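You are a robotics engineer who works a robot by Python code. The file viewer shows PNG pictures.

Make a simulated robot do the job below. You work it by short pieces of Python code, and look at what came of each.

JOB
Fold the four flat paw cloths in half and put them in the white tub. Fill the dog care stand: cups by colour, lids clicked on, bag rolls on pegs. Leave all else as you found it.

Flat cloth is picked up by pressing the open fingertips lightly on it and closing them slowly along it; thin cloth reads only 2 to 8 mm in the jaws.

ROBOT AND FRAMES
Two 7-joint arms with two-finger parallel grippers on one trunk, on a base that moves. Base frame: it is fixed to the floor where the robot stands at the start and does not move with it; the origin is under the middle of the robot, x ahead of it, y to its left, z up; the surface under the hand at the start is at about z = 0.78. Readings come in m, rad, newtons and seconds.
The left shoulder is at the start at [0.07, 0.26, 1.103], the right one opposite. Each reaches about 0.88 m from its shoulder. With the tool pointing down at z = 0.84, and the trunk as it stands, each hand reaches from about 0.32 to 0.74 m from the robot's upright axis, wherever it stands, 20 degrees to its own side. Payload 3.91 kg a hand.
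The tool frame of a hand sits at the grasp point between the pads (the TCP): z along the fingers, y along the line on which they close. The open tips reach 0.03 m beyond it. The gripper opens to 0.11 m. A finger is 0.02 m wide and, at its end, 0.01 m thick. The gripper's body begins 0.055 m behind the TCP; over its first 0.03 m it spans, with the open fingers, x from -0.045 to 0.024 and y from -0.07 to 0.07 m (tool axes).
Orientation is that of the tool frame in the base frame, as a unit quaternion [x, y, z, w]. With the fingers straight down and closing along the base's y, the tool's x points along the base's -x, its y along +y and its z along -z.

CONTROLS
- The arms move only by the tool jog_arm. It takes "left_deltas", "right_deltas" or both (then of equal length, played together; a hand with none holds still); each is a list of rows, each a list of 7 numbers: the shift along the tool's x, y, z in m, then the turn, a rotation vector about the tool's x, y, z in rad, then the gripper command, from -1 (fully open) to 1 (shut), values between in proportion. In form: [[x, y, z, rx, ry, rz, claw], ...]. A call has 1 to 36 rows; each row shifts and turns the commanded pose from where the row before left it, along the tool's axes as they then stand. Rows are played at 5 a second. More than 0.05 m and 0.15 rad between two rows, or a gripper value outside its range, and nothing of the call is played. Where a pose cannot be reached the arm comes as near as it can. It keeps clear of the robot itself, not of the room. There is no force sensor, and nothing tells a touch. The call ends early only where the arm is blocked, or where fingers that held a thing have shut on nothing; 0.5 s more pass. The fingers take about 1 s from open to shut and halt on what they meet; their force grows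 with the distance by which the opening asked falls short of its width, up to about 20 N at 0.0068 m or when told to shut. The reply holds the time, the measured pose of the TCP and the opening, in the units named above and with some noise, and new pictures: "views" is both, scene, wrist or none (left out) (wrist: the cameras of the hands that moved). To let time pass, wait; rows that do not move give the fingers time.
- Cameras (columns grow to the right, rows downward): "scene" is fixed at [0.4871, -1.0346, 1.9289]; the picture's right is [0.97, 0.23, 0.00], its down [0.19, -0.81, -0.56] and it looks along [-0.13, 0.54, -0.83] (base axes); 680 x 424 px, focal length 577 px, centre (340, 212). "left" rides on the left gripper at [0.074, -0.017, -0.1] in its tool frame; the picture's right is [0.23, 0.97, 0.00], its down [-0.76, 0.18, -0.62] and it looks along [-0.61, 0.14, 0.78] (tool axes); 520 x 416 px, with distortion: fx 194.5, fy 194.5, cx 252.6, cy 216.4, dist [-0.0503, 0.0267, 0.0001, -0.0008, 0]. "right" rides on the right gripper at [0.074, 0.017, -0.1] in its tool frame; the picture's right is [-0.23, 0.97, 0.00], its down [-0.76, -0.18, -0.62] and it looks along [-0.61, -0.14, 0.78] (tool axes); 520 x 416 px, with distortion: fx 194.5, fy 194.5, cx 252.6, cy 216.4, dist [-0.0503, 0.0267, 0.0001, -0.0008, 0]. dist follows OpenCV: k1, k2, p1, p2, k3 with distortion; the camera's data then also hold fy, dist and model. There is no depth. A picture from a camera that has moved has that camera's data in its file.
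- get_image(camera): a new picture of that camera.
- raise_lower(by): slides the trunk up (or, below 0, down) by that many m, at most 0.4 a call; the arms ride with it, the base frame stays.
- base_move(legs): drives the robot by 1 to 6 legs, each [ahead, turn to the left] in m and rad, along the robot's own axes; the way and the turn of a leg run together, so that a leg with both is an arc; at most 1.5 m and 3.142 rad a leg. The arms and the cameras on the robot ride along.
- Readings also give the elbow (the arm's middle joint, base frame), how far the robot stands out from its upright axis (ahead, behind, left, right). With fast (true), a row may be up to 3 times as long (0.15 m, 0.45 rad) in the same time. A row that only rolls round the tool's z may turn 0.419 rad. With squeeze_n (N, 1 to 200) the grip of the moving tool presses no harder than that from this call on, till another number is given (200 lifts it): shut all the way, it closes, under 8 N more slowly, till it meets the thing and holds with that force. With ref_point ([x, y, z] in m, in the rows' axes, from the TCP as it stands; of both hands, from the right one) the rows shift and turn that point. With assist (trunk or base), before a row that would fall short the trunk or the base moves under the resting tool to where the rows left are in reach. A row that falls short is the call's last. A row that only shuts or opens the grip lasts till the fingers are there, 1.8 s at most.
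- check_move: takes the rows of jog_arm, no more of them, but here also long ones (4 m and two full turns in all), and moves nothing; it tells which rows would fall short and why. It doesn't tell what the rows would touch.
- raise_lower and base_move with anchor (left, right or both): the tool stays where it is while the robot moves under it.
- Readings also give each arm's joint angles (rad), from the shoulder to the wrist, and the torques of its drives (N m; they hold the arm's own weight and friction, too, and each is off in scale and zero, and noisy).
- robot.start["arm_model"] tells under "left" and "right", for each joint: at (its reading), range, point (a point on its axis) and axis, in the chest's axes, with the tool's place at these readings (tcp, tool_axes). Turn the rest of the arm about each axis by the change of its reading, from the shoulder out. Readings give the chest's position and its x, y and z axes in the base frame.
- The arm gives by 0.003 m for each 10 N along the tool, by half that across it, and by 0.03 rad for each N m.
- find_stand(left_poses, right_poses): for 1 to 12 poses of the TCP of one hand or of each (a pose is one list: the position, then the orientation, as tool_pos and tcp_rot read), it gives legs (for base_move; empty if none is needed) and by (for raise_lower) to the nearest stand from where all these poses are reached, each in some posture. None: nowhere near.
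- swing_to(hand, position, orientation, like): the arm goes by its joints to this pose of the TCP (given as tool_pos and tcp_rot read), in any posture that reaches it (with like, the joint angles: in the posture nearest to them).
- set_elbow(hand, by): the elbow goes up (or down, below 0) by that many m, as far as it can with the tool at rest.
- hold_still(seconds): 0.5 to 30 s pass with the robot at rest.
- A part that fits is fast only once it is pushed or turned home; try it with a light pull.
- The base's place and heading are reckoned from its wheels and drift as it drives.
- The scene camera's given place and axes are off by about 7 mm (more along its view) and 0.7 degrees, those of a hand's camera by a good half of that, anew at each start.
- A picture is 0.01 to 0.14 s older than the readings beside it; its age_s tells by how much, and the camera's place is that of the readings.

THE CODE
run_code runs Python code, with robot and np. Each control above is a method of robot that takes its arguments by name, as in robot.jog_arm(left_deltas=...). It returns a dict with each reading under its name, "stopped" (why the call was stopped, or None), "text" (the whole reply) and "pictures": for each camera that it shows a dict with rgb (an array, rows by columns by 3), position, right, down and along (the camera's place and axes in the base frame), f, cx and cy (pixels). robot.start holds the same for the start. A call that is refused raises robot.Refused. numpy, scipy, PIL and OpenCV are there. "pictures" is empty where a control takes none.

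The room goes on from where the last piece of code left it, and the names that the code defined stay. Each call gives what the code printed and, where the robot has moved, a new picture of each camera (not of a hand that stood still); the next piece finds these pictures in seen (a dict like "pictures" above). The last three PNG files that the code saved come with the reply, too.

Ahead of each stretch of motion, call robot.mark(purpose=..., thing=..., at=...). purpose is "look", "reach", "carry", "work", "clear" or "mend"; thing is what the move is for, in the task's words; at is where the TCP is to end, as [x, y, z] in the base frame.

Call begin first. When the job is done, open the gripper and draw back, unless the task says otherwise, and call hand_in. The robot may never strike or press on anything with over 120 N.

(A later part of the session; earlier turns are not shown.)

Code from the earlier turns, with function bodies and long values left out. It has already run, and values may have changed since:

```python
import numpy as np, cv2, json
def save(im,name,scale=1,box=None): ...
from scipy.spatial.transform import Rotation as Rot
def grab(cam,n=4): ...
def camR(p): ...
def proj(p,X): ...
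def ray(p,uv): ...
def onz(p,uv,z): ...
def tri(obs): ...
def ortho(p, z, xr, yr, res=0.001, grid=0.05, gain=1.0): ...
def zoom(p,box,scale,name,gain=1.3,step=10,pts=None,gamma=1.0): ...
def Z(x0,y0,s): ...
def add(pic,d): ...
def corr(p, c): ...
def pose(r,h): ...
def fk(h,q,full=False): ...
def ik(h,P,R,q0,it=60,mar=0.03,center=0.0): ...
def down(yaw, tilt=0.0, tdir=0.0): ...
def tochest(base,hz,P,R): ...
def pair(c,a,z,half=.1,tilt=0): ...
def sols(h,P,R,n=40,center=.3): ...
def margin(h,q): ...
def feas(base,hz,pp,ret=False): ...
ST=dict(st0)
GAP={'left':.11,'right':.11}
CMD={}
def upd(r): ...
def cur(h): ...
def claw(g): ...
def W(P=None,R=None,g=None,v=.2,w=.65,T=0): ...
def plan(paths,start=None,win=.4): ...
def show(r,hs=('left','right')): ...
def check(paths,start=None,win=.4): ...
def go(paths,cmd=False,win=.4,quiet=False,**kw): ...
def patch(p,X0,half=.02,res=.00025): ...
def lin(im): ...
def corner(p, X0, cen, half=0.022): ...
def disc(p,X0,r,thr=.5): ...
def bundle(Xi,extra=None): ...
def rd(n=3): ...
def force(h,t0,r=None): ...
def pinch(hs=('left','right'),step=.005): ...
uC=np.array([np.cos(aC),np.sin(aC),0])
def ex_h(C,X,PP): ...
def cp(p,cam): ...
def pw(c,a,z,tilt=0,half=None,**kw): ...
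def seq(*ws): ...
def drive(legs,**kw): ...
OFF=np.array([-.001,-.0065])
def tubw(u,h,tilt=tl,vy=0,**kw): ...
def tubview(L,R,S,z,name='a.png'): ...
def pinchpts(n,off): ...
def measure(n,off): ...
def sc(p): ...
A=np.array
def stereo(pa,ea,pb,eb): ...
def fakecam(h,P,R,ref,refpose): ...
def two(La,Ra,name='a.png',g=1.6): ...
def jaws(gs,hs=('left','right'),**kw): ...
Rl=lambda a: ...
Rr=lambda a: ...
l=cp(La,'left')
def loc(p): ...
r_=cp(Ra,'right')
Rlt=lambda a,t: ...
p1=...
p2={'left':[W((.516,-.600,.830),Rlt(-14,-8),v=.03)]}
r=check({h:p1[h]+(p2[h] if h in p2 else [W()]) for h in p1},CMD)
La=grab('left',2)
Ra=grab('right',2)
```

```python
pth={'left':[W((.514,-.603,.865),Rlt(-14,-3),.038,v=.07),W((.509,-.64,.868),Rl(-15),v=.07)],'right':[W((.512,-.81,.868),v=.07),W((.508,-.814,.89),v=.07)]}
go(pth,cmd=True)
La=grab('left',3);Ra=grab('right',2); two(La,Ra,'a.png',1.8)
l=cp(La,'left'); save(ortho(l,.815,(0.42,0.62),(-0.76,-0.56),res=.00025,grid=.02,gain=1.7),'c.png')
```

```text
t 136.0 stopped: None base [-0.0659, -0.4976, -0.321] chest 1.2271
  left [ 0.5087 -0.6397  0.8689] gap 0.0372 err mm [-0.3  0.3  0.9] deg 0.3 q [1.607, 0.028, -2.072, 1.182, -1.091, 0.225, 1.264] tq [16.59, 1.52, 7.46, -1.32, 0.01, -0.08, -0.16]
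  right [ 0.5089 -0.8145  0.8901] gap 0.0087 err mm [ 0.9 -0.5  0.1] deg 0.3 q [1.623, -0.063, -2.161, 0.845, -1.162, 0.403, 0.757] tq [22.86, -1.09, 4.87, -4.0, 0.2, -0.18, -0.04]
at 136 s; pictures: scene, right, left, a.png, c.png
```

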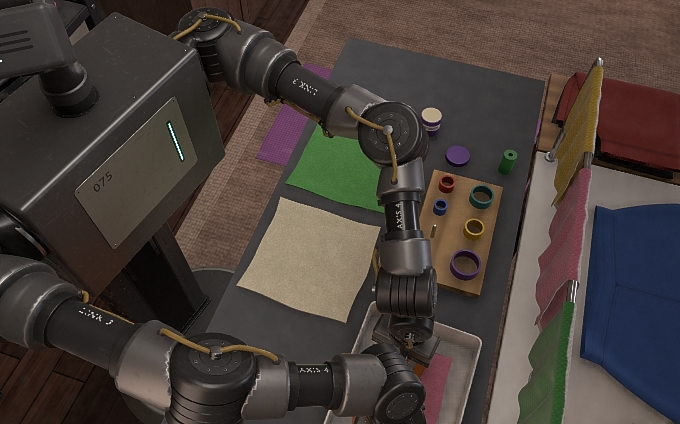

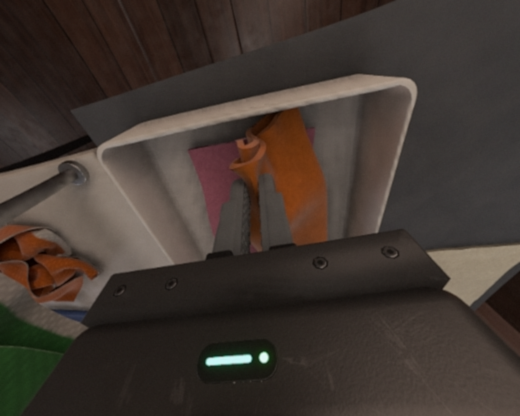

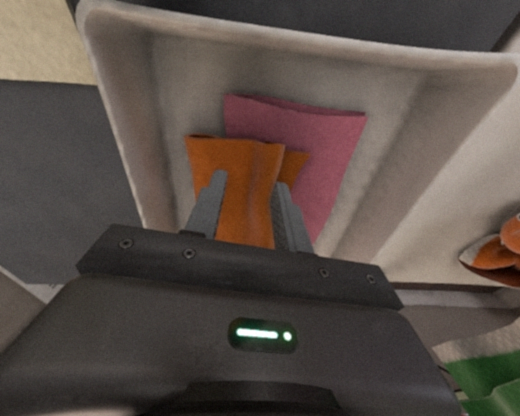

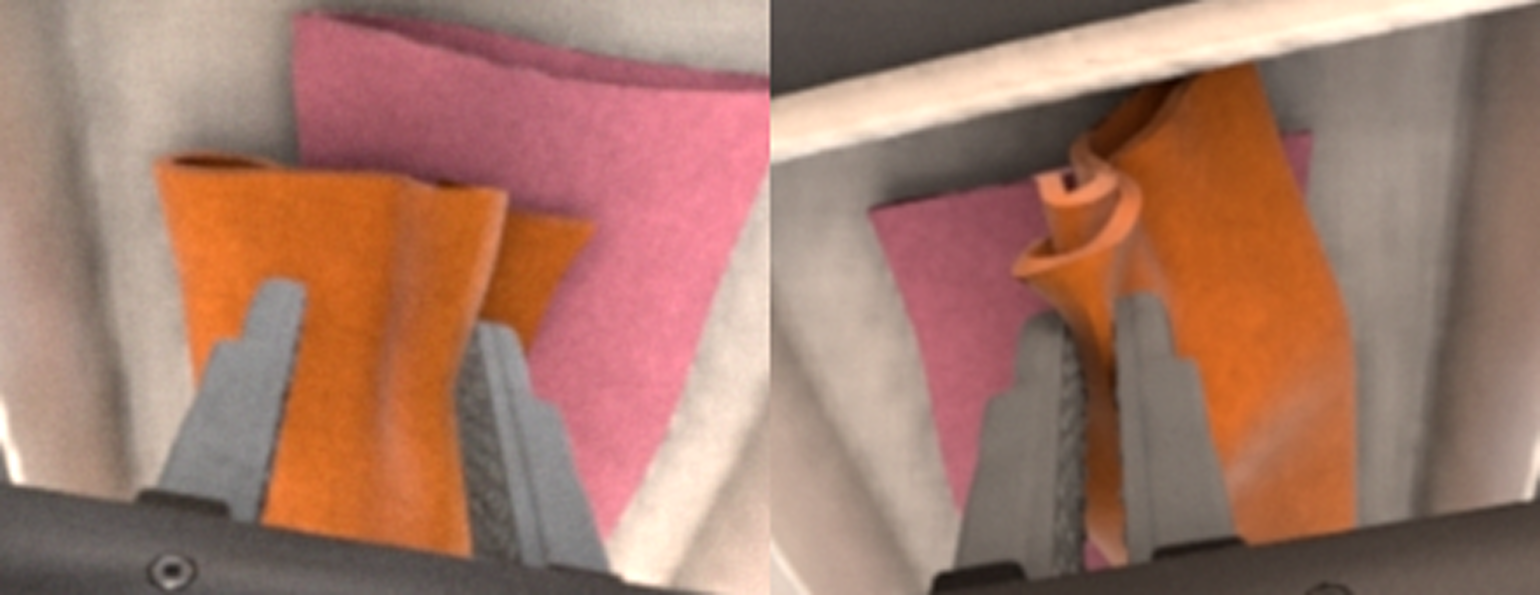

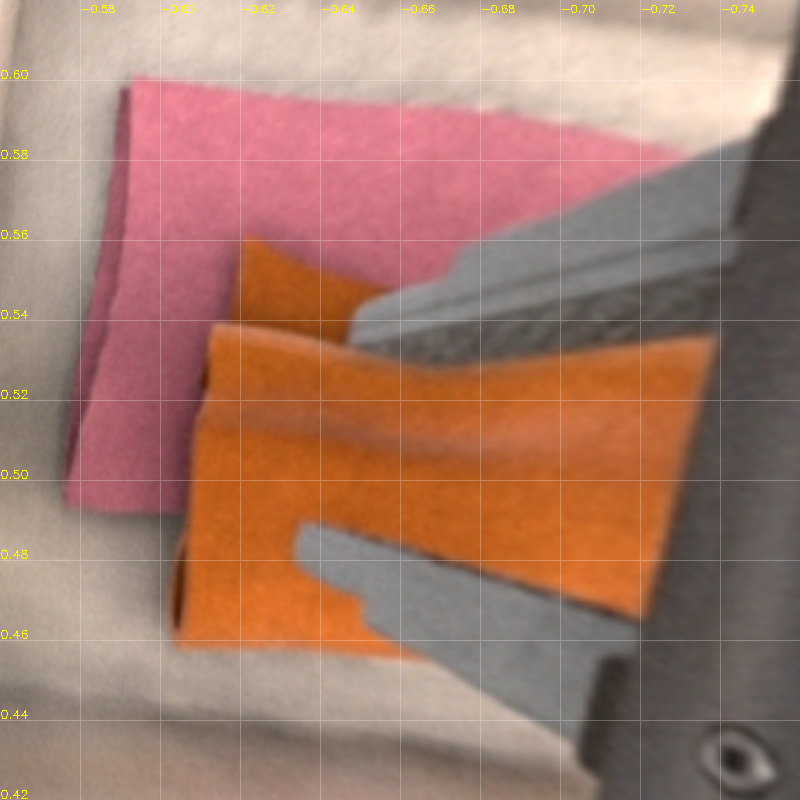

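```python
a_=np.radians(-12); u_=A([np.cos(a_),np.sin(a_),0]); P0=A([.540,-.643,.8295])
go({'left':[W(P0+[0,0,.03],Rlt(-12,-6),.045,v=.06),W(P0,v=.04)]})
La=grab('left',2)
P=P0.copy(); rows=[]; R=CMD['left'][1]
for g in(.039,.033,.027):
    rows.append(list(R.inv().apply(-.003*u_))+[0,0,0,claw(g)]); P=P-.003*u_
r=upd(robot.jog_arm(left_deltas=[[float(x) for x in w] for w in rows])); CMD['left']=(P,R); GAP['left']=.027; show(r,['left'])
Lb=grab('left',2); save(np.clip(np.hstack([La['rgb'][90:260,140:360],Lb['rgb'][90:260,140:360]])*1.8,0,255).astype(np.uint8),'a.png',3.5)
```

```text
t 139.0 stopped: None base [-0.0659, -0.4976, -0.321] chest 1.2271
  left [ 0.5405 -0.6431  0.8294] gap 0.045 err mm [ 0.5 -0.1 -0.1] deg 0.2 q [1.487, -0.147, -2.244, 0.67, -1.093, 0.548, 1.052] tq [16.49, 0.24, 4.08, -2.29, -0.18, 0.15, -0.18]
t 141.0 stopped: None base [-0.0659, -0.4976, -0.321] chest 1.2271
  left [ 0.5311 -0.6416  0.8297] gap 0.0251 err mm [-0.1 -0.5  0.2] deg 0.4 q [1.496, -0.112, -2.192, 0.754, -1.103, 0.489, 1.077] tq [16.52, 0.17, 4.72, -2.7, -0.16, 0.05, -0.17]
at 141 s; pictures: scene, left, a.png
```

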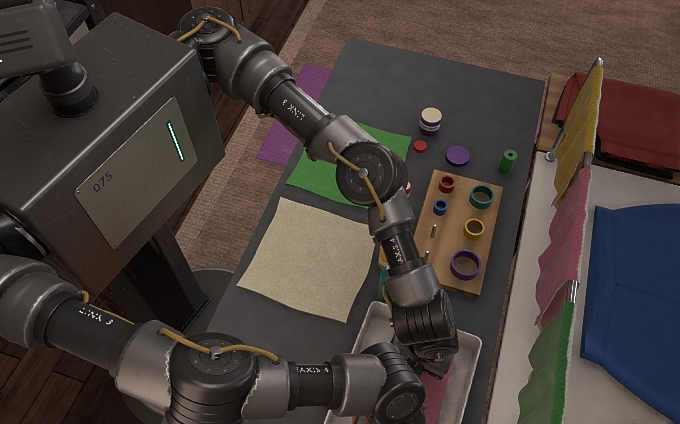

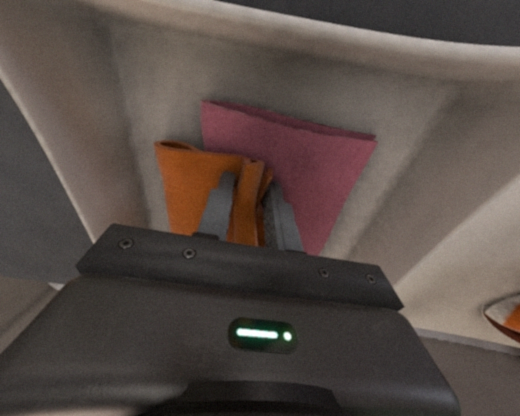

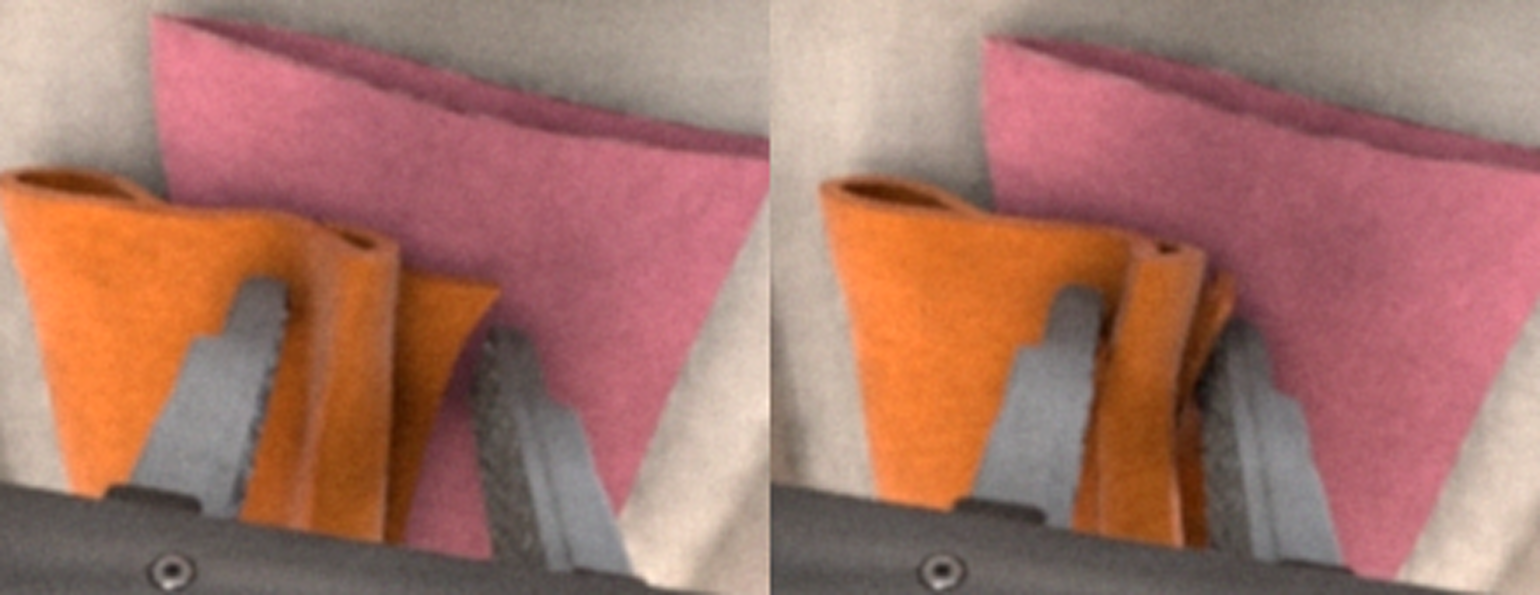

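```python
P,R=CMD['left']; rows=[]
for g in(.021,.015,.008,0):
    d=-.003*u_*(g>.01); rows.append(list(R.inv().apply(d))+[0,0,0,claw(g)]); P=P+d
r=upd(robot.jog_arm(left_deltas=[[float(x) for x in w] for w in rows])); CMD['left']=(P,R); GAP['left']=0.; show(r,['left'])
if not r['stopped'] and ST['left_finger_gap']>.005:
    go({'left':[W((.52,-.635,.87),Rl(-11),v=.06),W((.525,-.598,.945),Rl(-8),v=.07)],'right':[W((.508,-.812,.90),v=.06),W((.498,-.790,.955),Rr(-8),v=.07)]})
La=grab('left',2);Ra=grab('right',2); two(La,Ra,'a.png',1.7)
```

```text
t 143.1 stopped: None base [-0.0659, -0.4976, -0.321] chest 1.2271
  left [ 0.525  -0.6406  0.8309] gap 0.0096 err mm [-0.3 -0.7  1.4] deg 0.3 q [1.503, -0.089, -2.161, 0.815, -1.11, 0.443, 1.101] tq [16.01, 0.2, 4.36, -2.55, -0.2, -0.15, -0.23]
t 146.0 stopped: None base [-0.0659, -0.4976, -0.321] chest 1.2271
  left [ 0.5241 -0.5995  0.9443] gap 0.009 err mm [-0.9 -1.5 -0.7] deg 0.5 q [1.712, 0.18, -1.944, 1.328, -1.234, 0.227, 1.337] tq [16.17, 2.94, 6.79, -1.63, -1.25, -0.44, -0.06]
  right [ 0.4986 -0.7884  0.9552] gap 0.0087 err mm [0.6 1.6 0.2] deg 0.4 q [1.735, -0.038, -2.046, 0.995, -1.264, 0.386, 0.871] tq [22.67, 1.91, 4.42, -4.23, -0.55, -0.79, 0.02]
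at 148 s; pictures: scene, right, left, a.png
```

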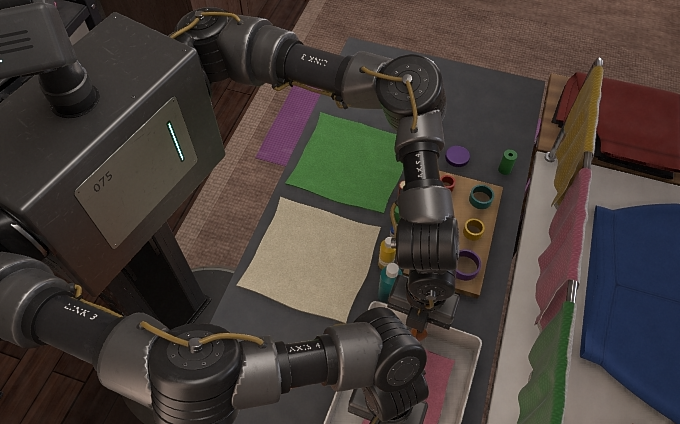

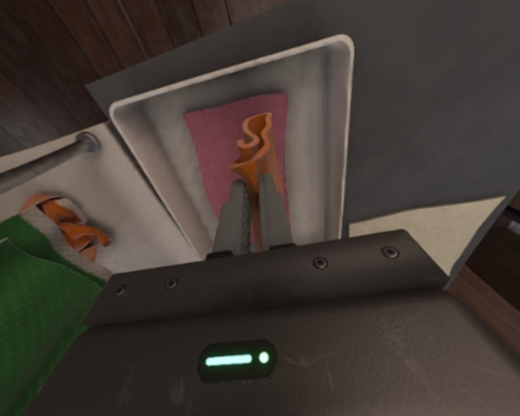

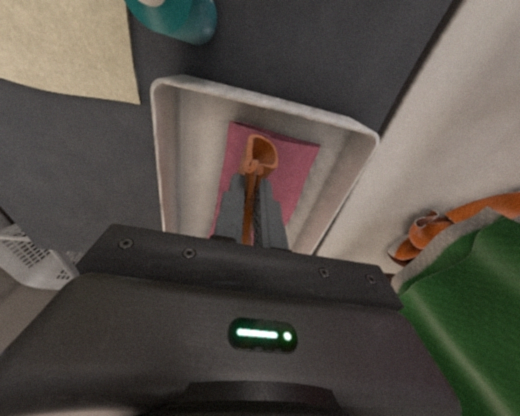

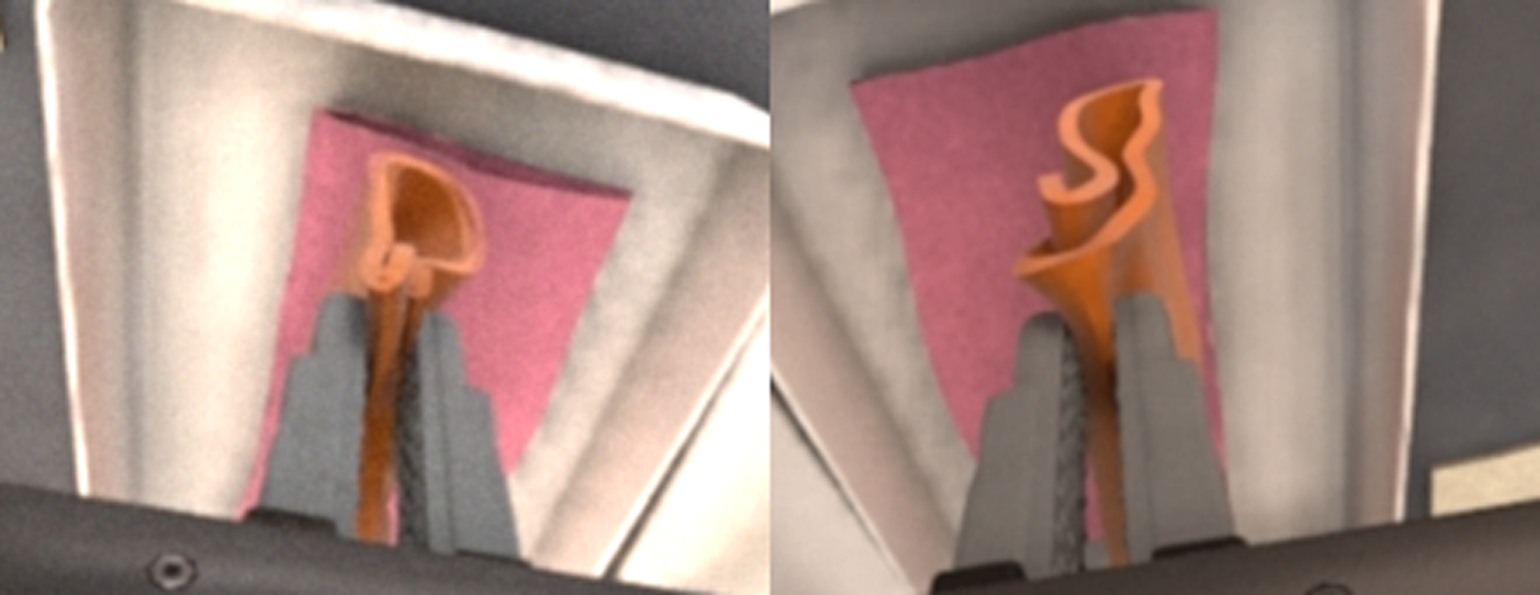

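```python
TUB=A([.523,-.703]); ZF=.789; HALF=.094
pth=seq(tubw(-.075,.11,0,v=.07),tubw(-.07,.08,0,v=.06),tubw(-.025,.062,0,v=.06),tubw(.015,.04,0,v=.05))
r=check(pth)
if 'every row' in r['text']:
    go(pth); La=grab('left',2);Ra=grab('right',2); two(La,Ra,'a.png',1.7)
```

```text
19 rows: every row is in reach
t 152.1 stopped: None base [-0.0659, -0.4976, -0.321] chest 1.2263
  left [ 0.5506 -0.6176  0.8591] gap 0.009 err mm [0.7 0.9 0.1] deg 0.2 q [1.578, 0.037, -2.114, 1.016, -1.079, 0.297, 1.234] tq [16.89, 3.07, 5.04, -2.08, -1.03, -0.5, -0.14]
  right [ 0.5242 -0.8056  0.8585] gap 0.0087 err mm [ 0.4 -0.9 -0.5] deg 0.3 q [1.529, -0.182, -2.271, 0.579, -1.129, 0.522, 0.723] tq [22.87, -0.03, 1.15, -5.72, -0.27, -0.71, 0.01]
at 152 s; pictures: scene, right, left, a.png
```

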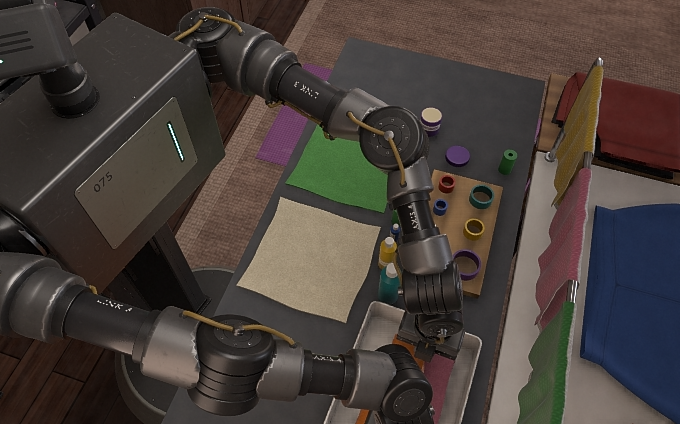

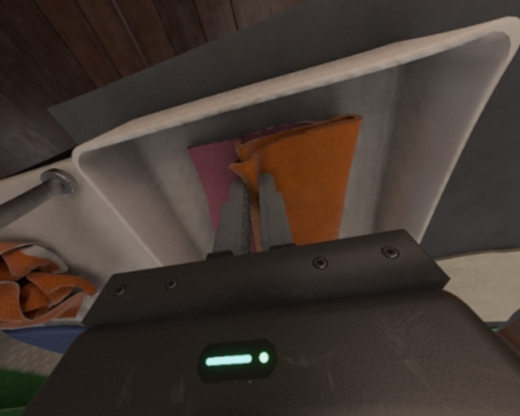

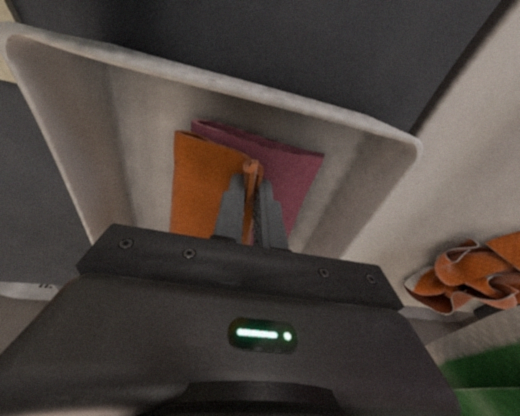

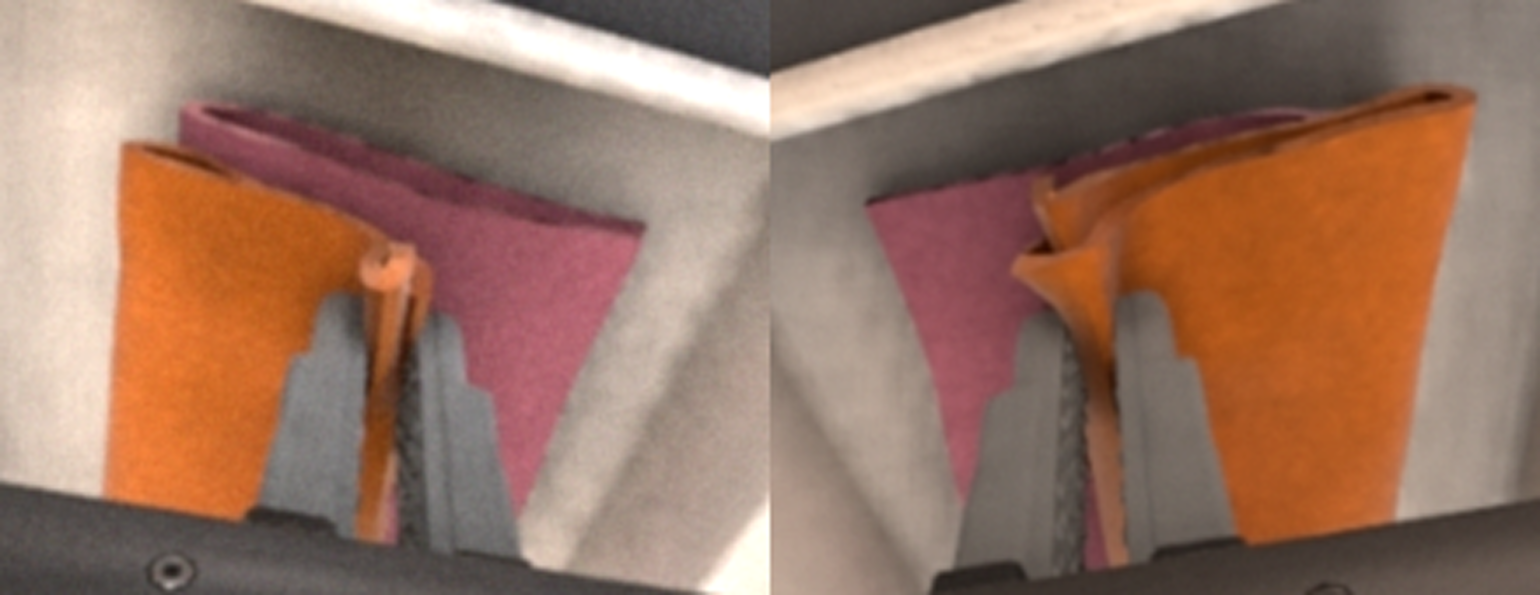

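```python
robot.mark(purpose='clear',thing='orange paw cloth',at=[float(x) for x in tubw(.02,.05,0)['left']['P']])
go(seq(tubw(.022,.042,0,g=.055,T=.2),tubw(.022,.055,0,T=.4)),cmd=True,win=.2)
La=grab('left',2);Ra=grab('right',2); two(La,Ra,'a.png',1.7)
```

```text
t 153.4 stopped: None base [-0.0659, -0.4976, -0.321] chest 1.2263
  left [ 0.5576 -0.6179  0.8735] gap 0.0555 err mm [ 0.7  1.6 -0.5] deg 0.5 q [1.602, 0.031, -2.112, 1.0, -1.1, 0.314, 1.22] tq [17.13, 0.33, 6.2, -2.42, 0.04, 0.07, -0.2]
  right [ 0.5312 -0.8087  0.8732] gap 0.0546 err mm [ 0.5 -3.1 -0.8] deg 0.7 q [1.548, -0.197, -2.297, 0.548, -1.136, 0.562, 0.709] tq [22.72, -2.0, 2.2, -4.93, 0.27, -0.07, -0.13]
at 153 s; pictures: scene, right, left, a.png
```

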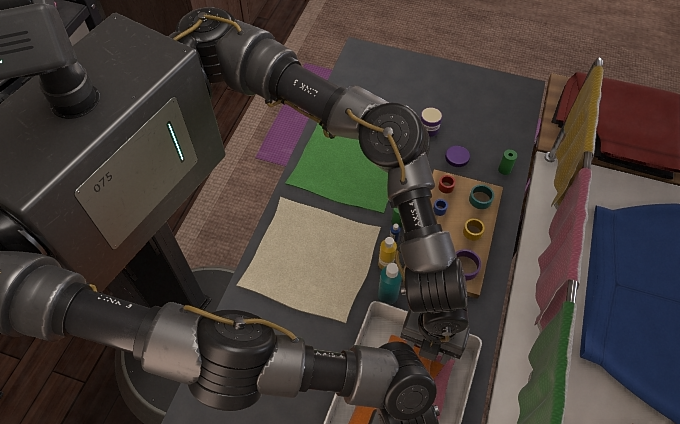

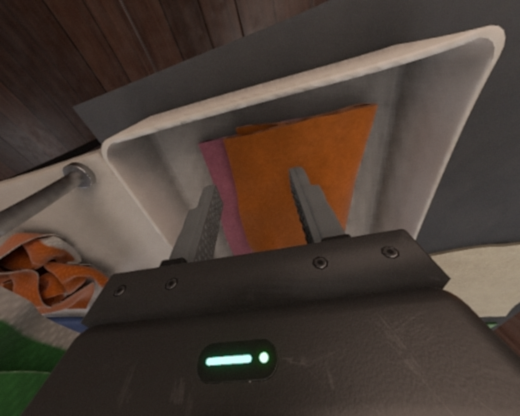

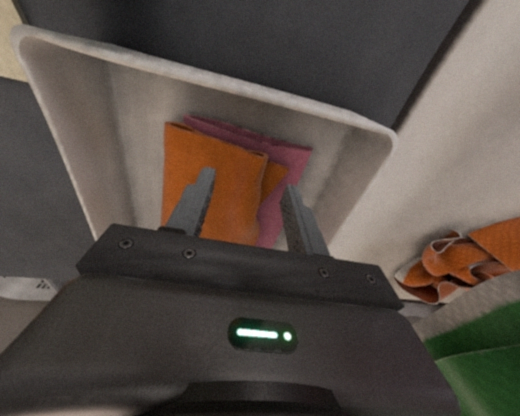

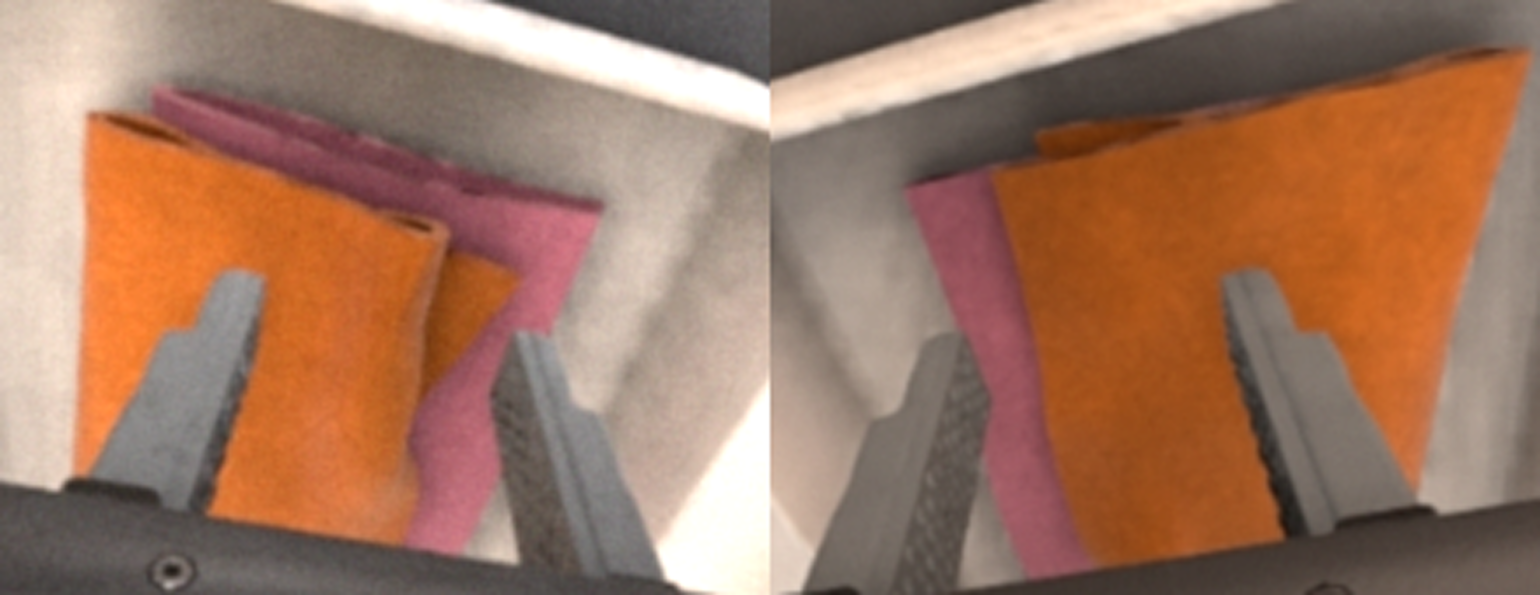

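```python
La=grab('left',6); l=cp(La,'left'); save(ortho(l,.808,(0.44,0.64),(-0.76,-0.56),res=.00025,grid=.02,gain=1.7),'c.png'); zoom(La,(220,130,320,250),8,'b.png',gain=1.8)
```

```text
at 153 s; pictures: c.png, b.png
```

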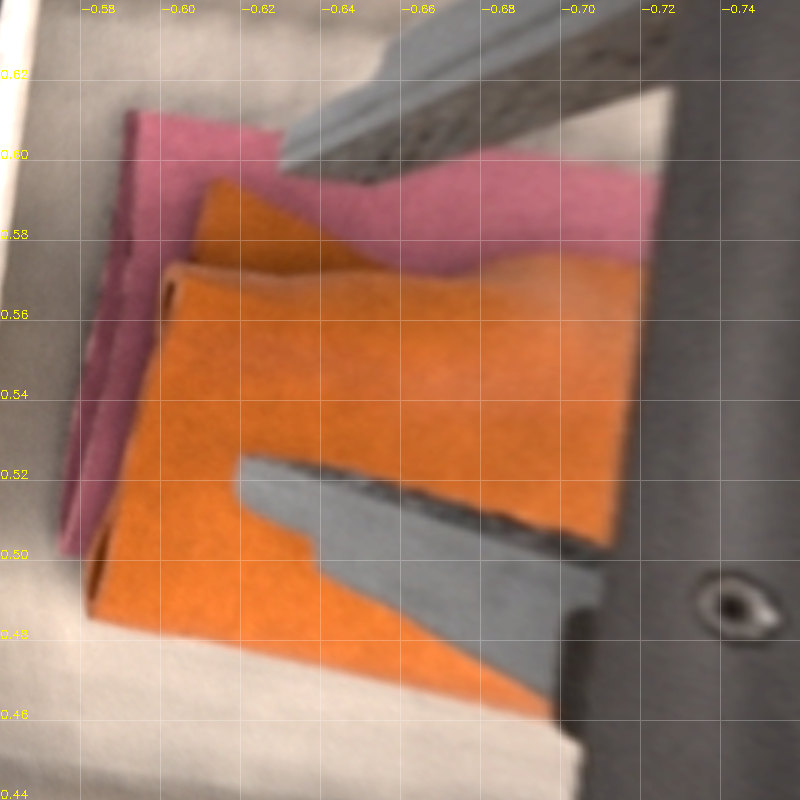

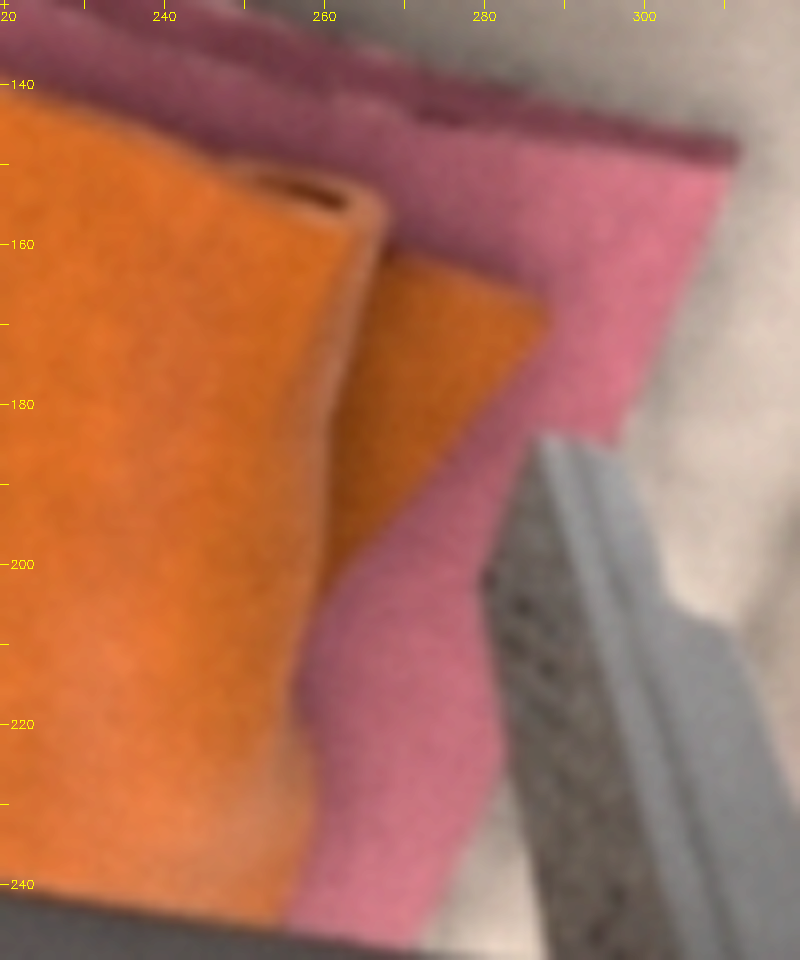

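```python
a_=np.radians(-6); u_=A([np.cos(a_),np.sin(a_),0]); P0=A([.5605,-.622,.8325])
robot.mark(purpose='mend',thing='orange paw cloth',at=[.55,-.622,.833])
go({'left':[W(P0+[0,0,.025],Rl(-6),.036,v=.05),W(P0,v=.04)]})
La=grab('left',2)
P,R=CMD['left']; rows=[]
for g in(.03,.024,.018):
    d=-.003*u_; rows.append(list(R.inv().apply(d))+[0,0,0,claw(g)]); P=P+d
r=upd(robot.jog_arm(left_deltas=[[float(x) for x in w] for w in rows])); CMD['left']=(P,R); GAP['left']=.018; show(r,['left'])
Lb=grab('left',2); save(np.clip(np.hstack([La['rgb'][90:260,140:360],Lb['rgb'][90:260,140:360]])*1.8,0,255).astype(np.uint8),'a.png',3.5)
```

```text
t 155.4 stopped: None base [-0.0659, -0.4976, -0.321] chest 1.2263
  left [ 0.5607 -0.6216  0.8323] gap 0.0344 err mm [ 0.2  0.4 -0.2] deg 0.4 q [1.511, -0.023, -2.147, 0.848, -1.065, 0.337, 1.194] tq [16.86, 0.67, 5.27, -1.89, 0.16, -0.17, -0.23]
t 156.5 stopped: None base [-0.0659, -0.4976, -0.321] chest 1.2263
  left [ 0.5518 -0.6208  0.8325] gap 0.0183 err mm [0.3 0.3 0. ] deg 0.3 q [1.518, 0.0, -2.122, 0.92, -1.068, 0.291, 1.225] tq [16.57, -0.19, 5.58, -1.73, -0.09, 0.28, -0.24]
at 157 s; pictures: scene, left, a.png
```

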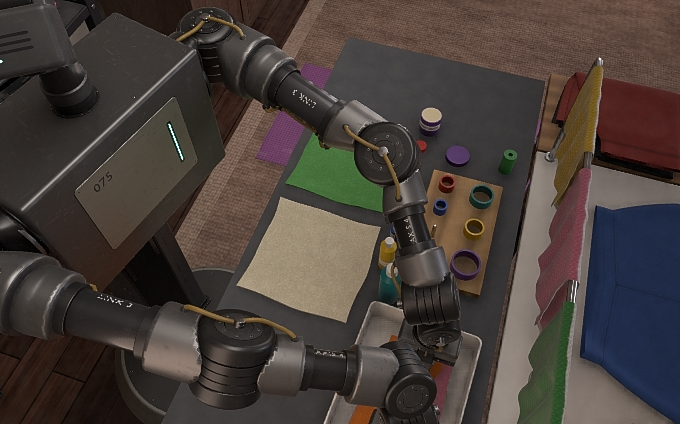

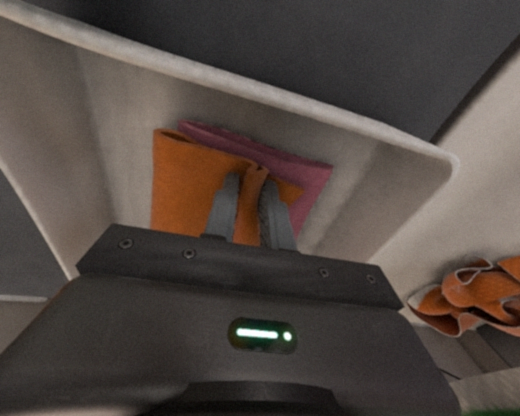

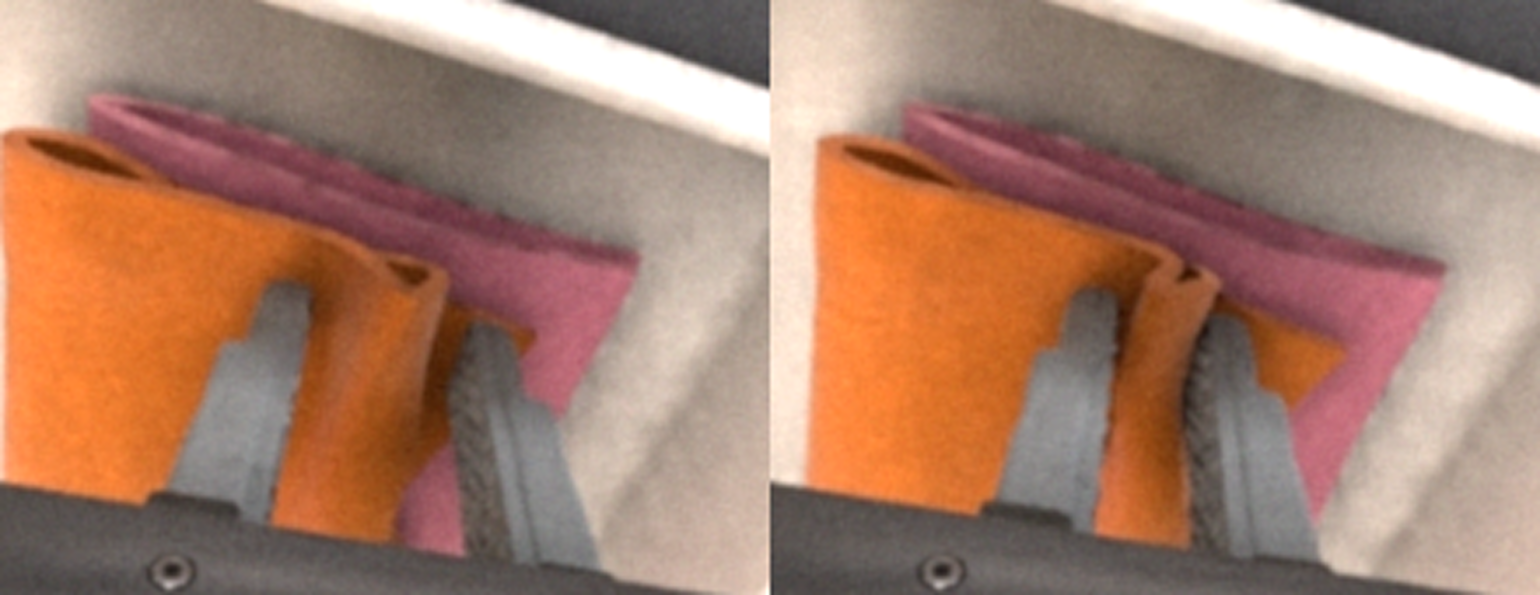

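```python
P,R=CMD['left']; rows=[]
for g in(.011,0):
    d=-.003*u_*(g>.01); rows.append(list(R.inv().apply(d))+[0,0,0,claw(g)]); P=P+d
r=upd(robot.jog_arm(left_deltas=[[float(x) for x in w] for w in rows])); CMD['left']=(P,R); GAP['left']=0.; show(r,['left'])
go({'left':[W((.541,-.618,.866),v=.05)]})
La=grab('left',2)
go({'left':[W((.552,-.619,.868),g=.055,T=.2),W((.552,-.619,.878),T=.4)]},cmd=True,win=.2)
Lb=grab('left',2); save(np.clip(np.hstack([La['rgb'][90:260,140:360],Lb['rgb'][90:260,140:360]])*1.8,0,255).astype(np.uint8),'a.png',3.5)
```

```text
t 157.4 stopped: None base [-0.0659, -0.4976, -0.321] chest 1.2264
  left [ 0.5482 -0.621   0.8334] gap 0.0059 err mm [-0.4 -0.3  0.9] deg 0.4 q [1.518, 0.007, -2.114, 0.937, -1.073, 0.286, 1.234] tq [16.41, 0.8, 5.93, -1.78, 0.03, -0.06, -0.21]
t 159.1 stopped: None base [-0.0659, -0.4976, -0.321] chest 1.2263
  left [ 0.5413 -0.6169  0.8654] gap 0.0056 err mm [ 0.3  1.1 -0.6] deg 0.0 q [1.58, 0.058, -2.059, 1.063, -1.122, 0.257, 1.278] tq [16.6, 0.5, 6.97, -1.93, -0.1, 0.05, -0.28]
t 160.2 stopped: None base [-0.0659, -0.4976, -0.321] chest 1.2263
  left [ 0.5524 -0.6184  0.8766] gap 0.0552 err mm [ 0.4  0.6 -1.4] deg 0.2 q [1.595, 0.045, -2.065, 1.014, -1.133, 0.293, 1.241] tq [17.52, 1.19, 6.85, -1.78, -0.03, -0.08, -0.22]
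at 160 s; pictures: scene, left, a.png
```

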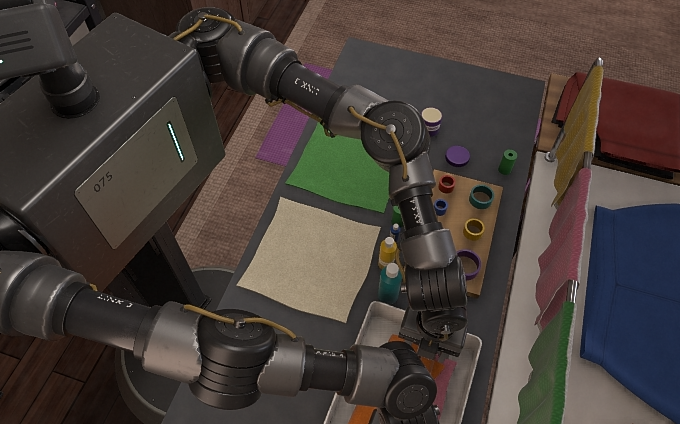

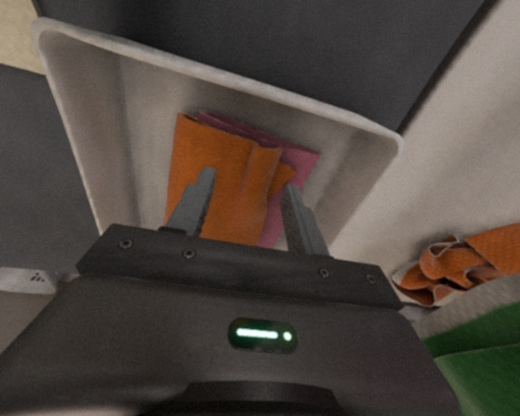

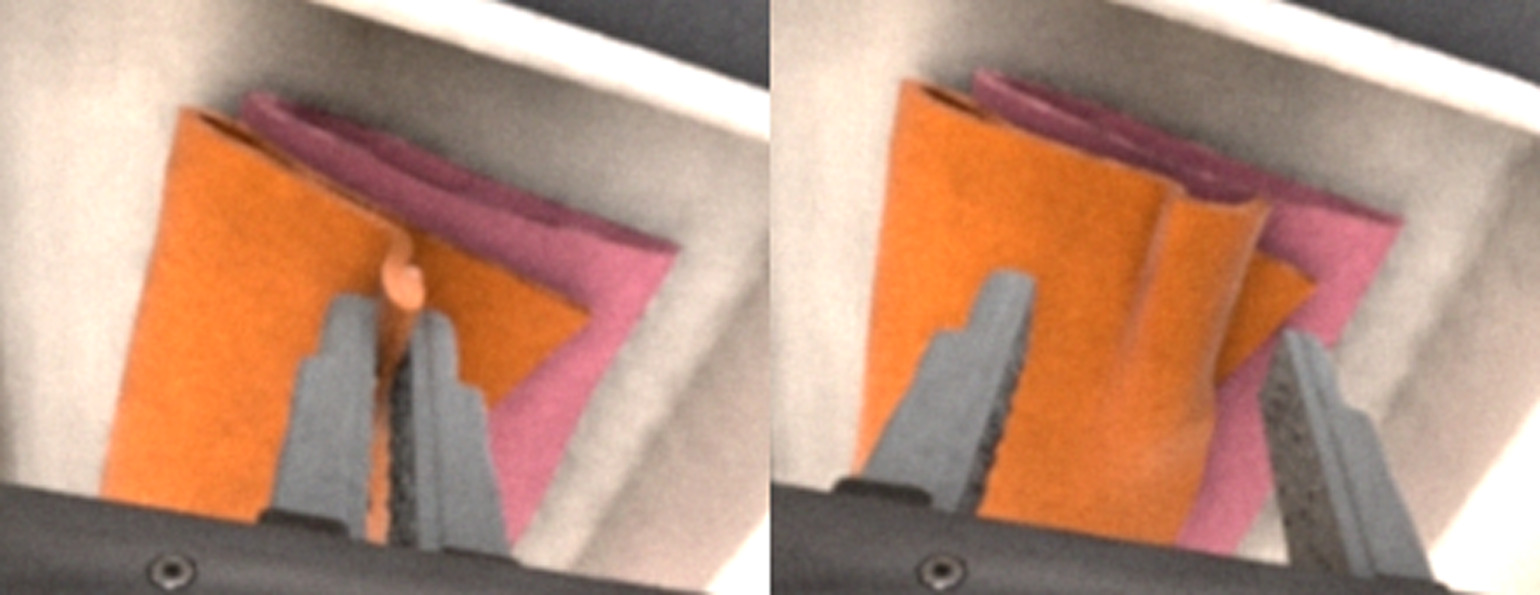

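```python
HALF=.102
def preturn(ws,dth):
    B=np.r_[ST['robot x, y, heading'][:2],0]; T=Rot.from_euler('z',-dth)
    return {h:dict(w,P=B+T.apply(w['P']-B),R=T*w['R']) for h,w in ws.items()}
c,a=pinchpts('beige',OFF)
B=A(ST['robot x, y, heading'])
for hd_ in(0,4,8,12,16):
    th=np.radians(hd_); ch=B[:2]+Rot.from_euler('z',th).apply([0,-.031,0])[:2]
    print(hd_,[round(float(feas((ch[0],ch[1],th),1.227,pair(c+dx*uC[:2],a,z,HALF))),2) for dx,z in((0,.812),(0,.9),(.02,.95),(.05,1.0))])
```

```text
0 [0.27, 0.1, 0.11, 0.19]
4 [0.32, 0.16, 0.17, 0.25]
8 [0.36, 0.22, 0.23, 0.27]
12 [0.34, 0.17, 0.16, 0.2]
16 [0.28, 0.11, 0.09, 0.12]
at 160 s; pictures: none, as the robot has not moved
```

```python
dth=np.radians(5)-B[2]
pth=seq(tubw(-.01,.13,0,v=.15,g=.048),preturn(pw(c+.02*uC[:2],a,.93,v=.2),dth))
print({h:pth[h][-1]['P'].round(3) for h in pth})
r=check(pth)
if 'every row' in r['text']:
    robot.mark(purpose='reach',thing='beige paw cloth',at=[float(x) for x in pw(c,a,.812)['left']['P']])
    go(pth)
    S10=grab('scene',3); zoom(S10,(320,300,490,424),6,'a.png',gamma=.9)
    r=drive([[0,dth]]); print(ST['chest axes'],ST['chest position'])
```

```text
{'left': array([ 0.337, -0.494,  0.93 ]), 'right': array([ 0.238, -0.672,  0.93 ])}
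13 rows: every row is in reach
t 163.9 stopped: None base [-0.0659, -0.4976, -0.321] chest 1.2262
  left [ 0.3364 -0.4927  0.9303] gap 0.048 err mm [-0.1  1.3  0.3] deg 0.1 q [1.723, 0.391, -1.936, 2.295, -1.222, -0.101, 1.672] tq [12.47, 0.72, 7.32, 0.26, 0.09, -0.02, -0.26]
  right [ 0.2379 -0.6714  0.9329] gap 0.0468 err mm [0.1 1.1 2.9] deg 0.7 q [1.747, 0.003, -1.883, 2.199, -1.239, -0.009, 2.344] tq [15.54, -0.63, 7.2, -1.43, 0.18, -0.04, -0.07]
t 166.1 stopped: None base [-0.0698, -0.502, 0.089] chest 1.2261
  left [ 0.3011 -0.3336  0.9303] gap 0.048 err mm [-0.6  1.1  0.3] deg 0.1 q [1.723, 0.391, -1.936, 2.292, -1.222, -0.099, 1.672] tq [12.69, 0.52, 7.52, 0.24, 0.05, 0.0, -0.22]
  right [ 0.2812 -0.5367  0.9331] gap 0.0468 err mm [-0.3  1.   2.9] deg 0.7 q [1.747, 0.003, -1.883, 2.199, -1.239, -0.009, 2.344] tq [15.53, -0.13, 6.6, -0.97, 0.17, -0.17, -0.1]
[[0.996, 0.0894, -0.0002], [-0.0894, 0.9957, 0.0253], [0.0024, -0.0252, 0.9997]] [-0.0642, -0.5297, 1.2261]
at 166 s; pictures: scene, right, left, a.png
```

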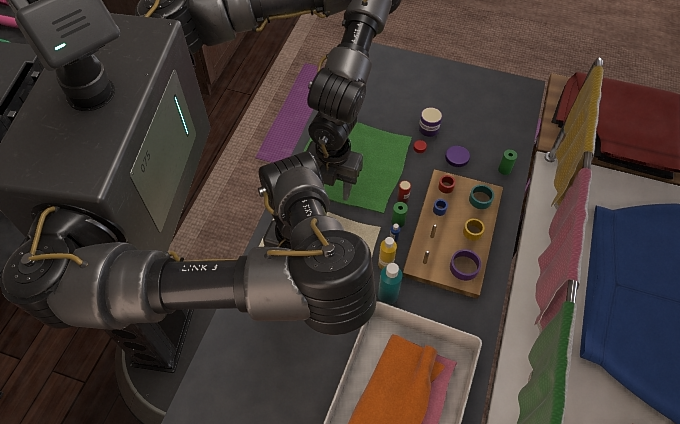

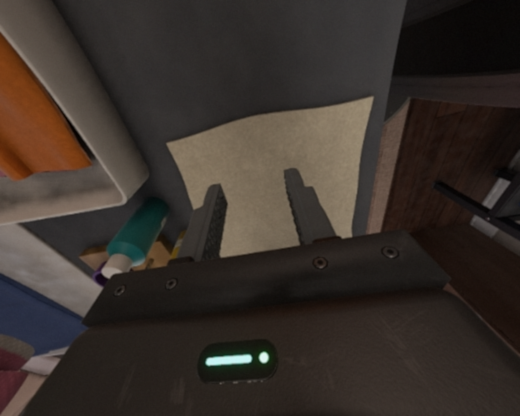

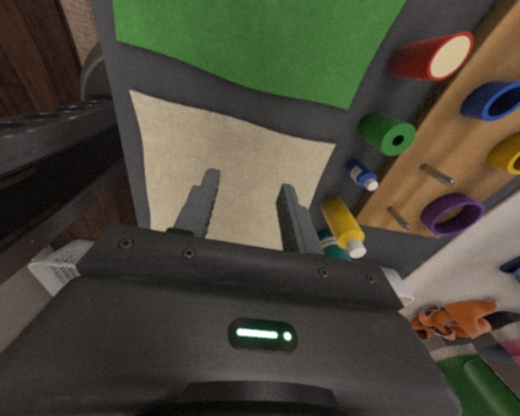

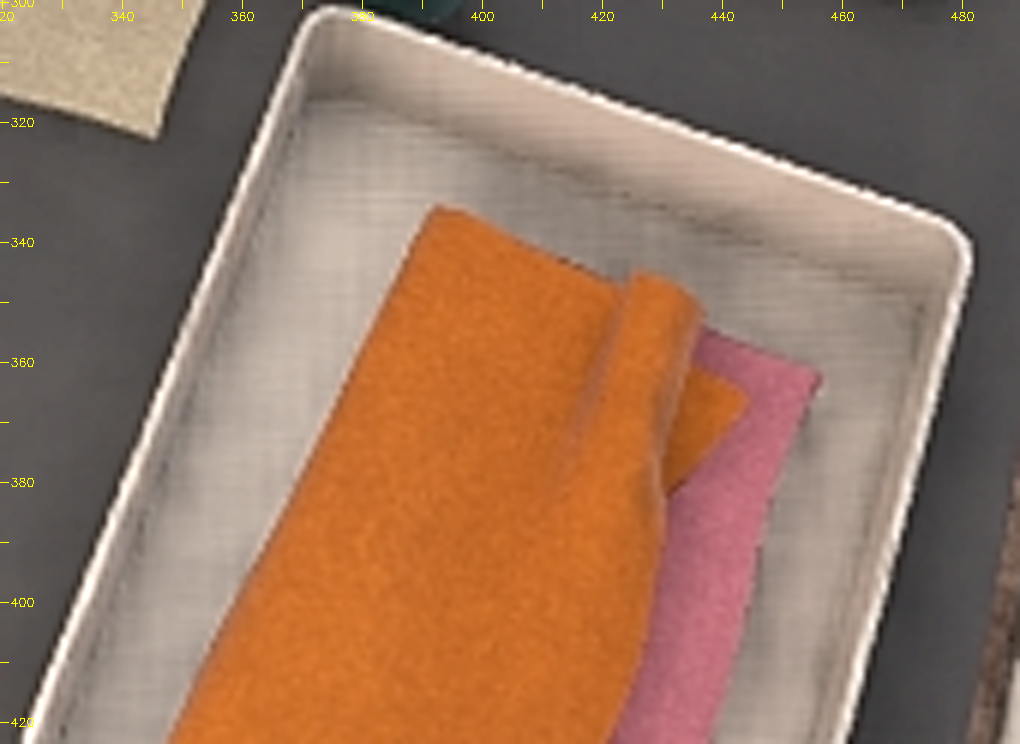

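```python
c2,a2=measure('beige',OFF); print(c2-c,np.degrees(a2))
def press_pinch(c2,a2,z=.8115):
    go(seq(pw(c2,a2,.85,v=.12),pw(c2,a2,.825,v=.08),pw(c2,a2,z,v=.04)))
    e=[cur(h)[0][2]-z for h in('left','right')]
    if min(e)<.0015 or max(e)>.005: print('press off',e); return False
    for k in range(3):
        r=pinch(step=.006)
        if not r['stopped']: break
        for h in GAP: GAP[h]=ST[h+'_finger_gap']
        go(seq(pw(c2,a2,z,v=.04)),win=.2)
    return (not r['stopped']) and all(.003<ST[h+'_finger_gap']<.012 for h in GAP)
if np.linalg.norm(c2-c)<.012:
    ok=press_pinch(c2,a2); print(ok)
```

```text
FL [ 1.  -1.2  0. ]; NL [1.6 0.2 0. ]; FR [-0.2  0.3  0. ]; NR [-0.4  1.2  0. ]; [0.00049201 0.00012365] -5.93881068895854
t 168.3 stopped: None base [-0.0698, -0.502, 0.089] chest 1.2264
  left [ 0.2821 -0.3325  0.814 ] gap 0.048 err mm [-1.2  0.   2.5] deg 0.3 q [1.454, 0.353, -2.068, 2.138, -1.136, -0.38, 1.531] tq [11.43, 1.11, 5.99, 1.4, -0.05, -0.11, -0.3]
  right [ 0.2598 -0.5348  0.8141] gap 0.0468 err mm [-2.4  0.6  2.6] deg 0.3 q [1.464, -0.04, -2.061, 2.059, -1.201, -0.304, 2.26] tq [14.17, -1.52, 5.29, 0.65, 0.28, 0.1, -0.07]
t 175.4 stopped: None base [-0.0698, -0.502, 0.089] chest 1.2262
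  left [ 0.282  -0.3328  0.8139] gap 0.0068 err mm [-1.3 -0.3  2.4] deg 0.2 q [1.454, 0.354, -2.066, 2.138, -1.136, -0.38, 1.532] tq [11.21, 0.5, 6.1, 1.3, -0.12, -0.03, -0.19]
  right [ 0.2597 -0.5345  0.8139] gap 0.0071 err mm [-2.5  0.9  2.4] deg 0.3 q [1.464, -0.04, -2.061, 2.059, -1.201, -0.305, 2.264] tq [13.72, -1.89, 5.52, 0.75, 0.2, 0.16, -0.17]
True
at 175 s; pictures: scene, right, left
```

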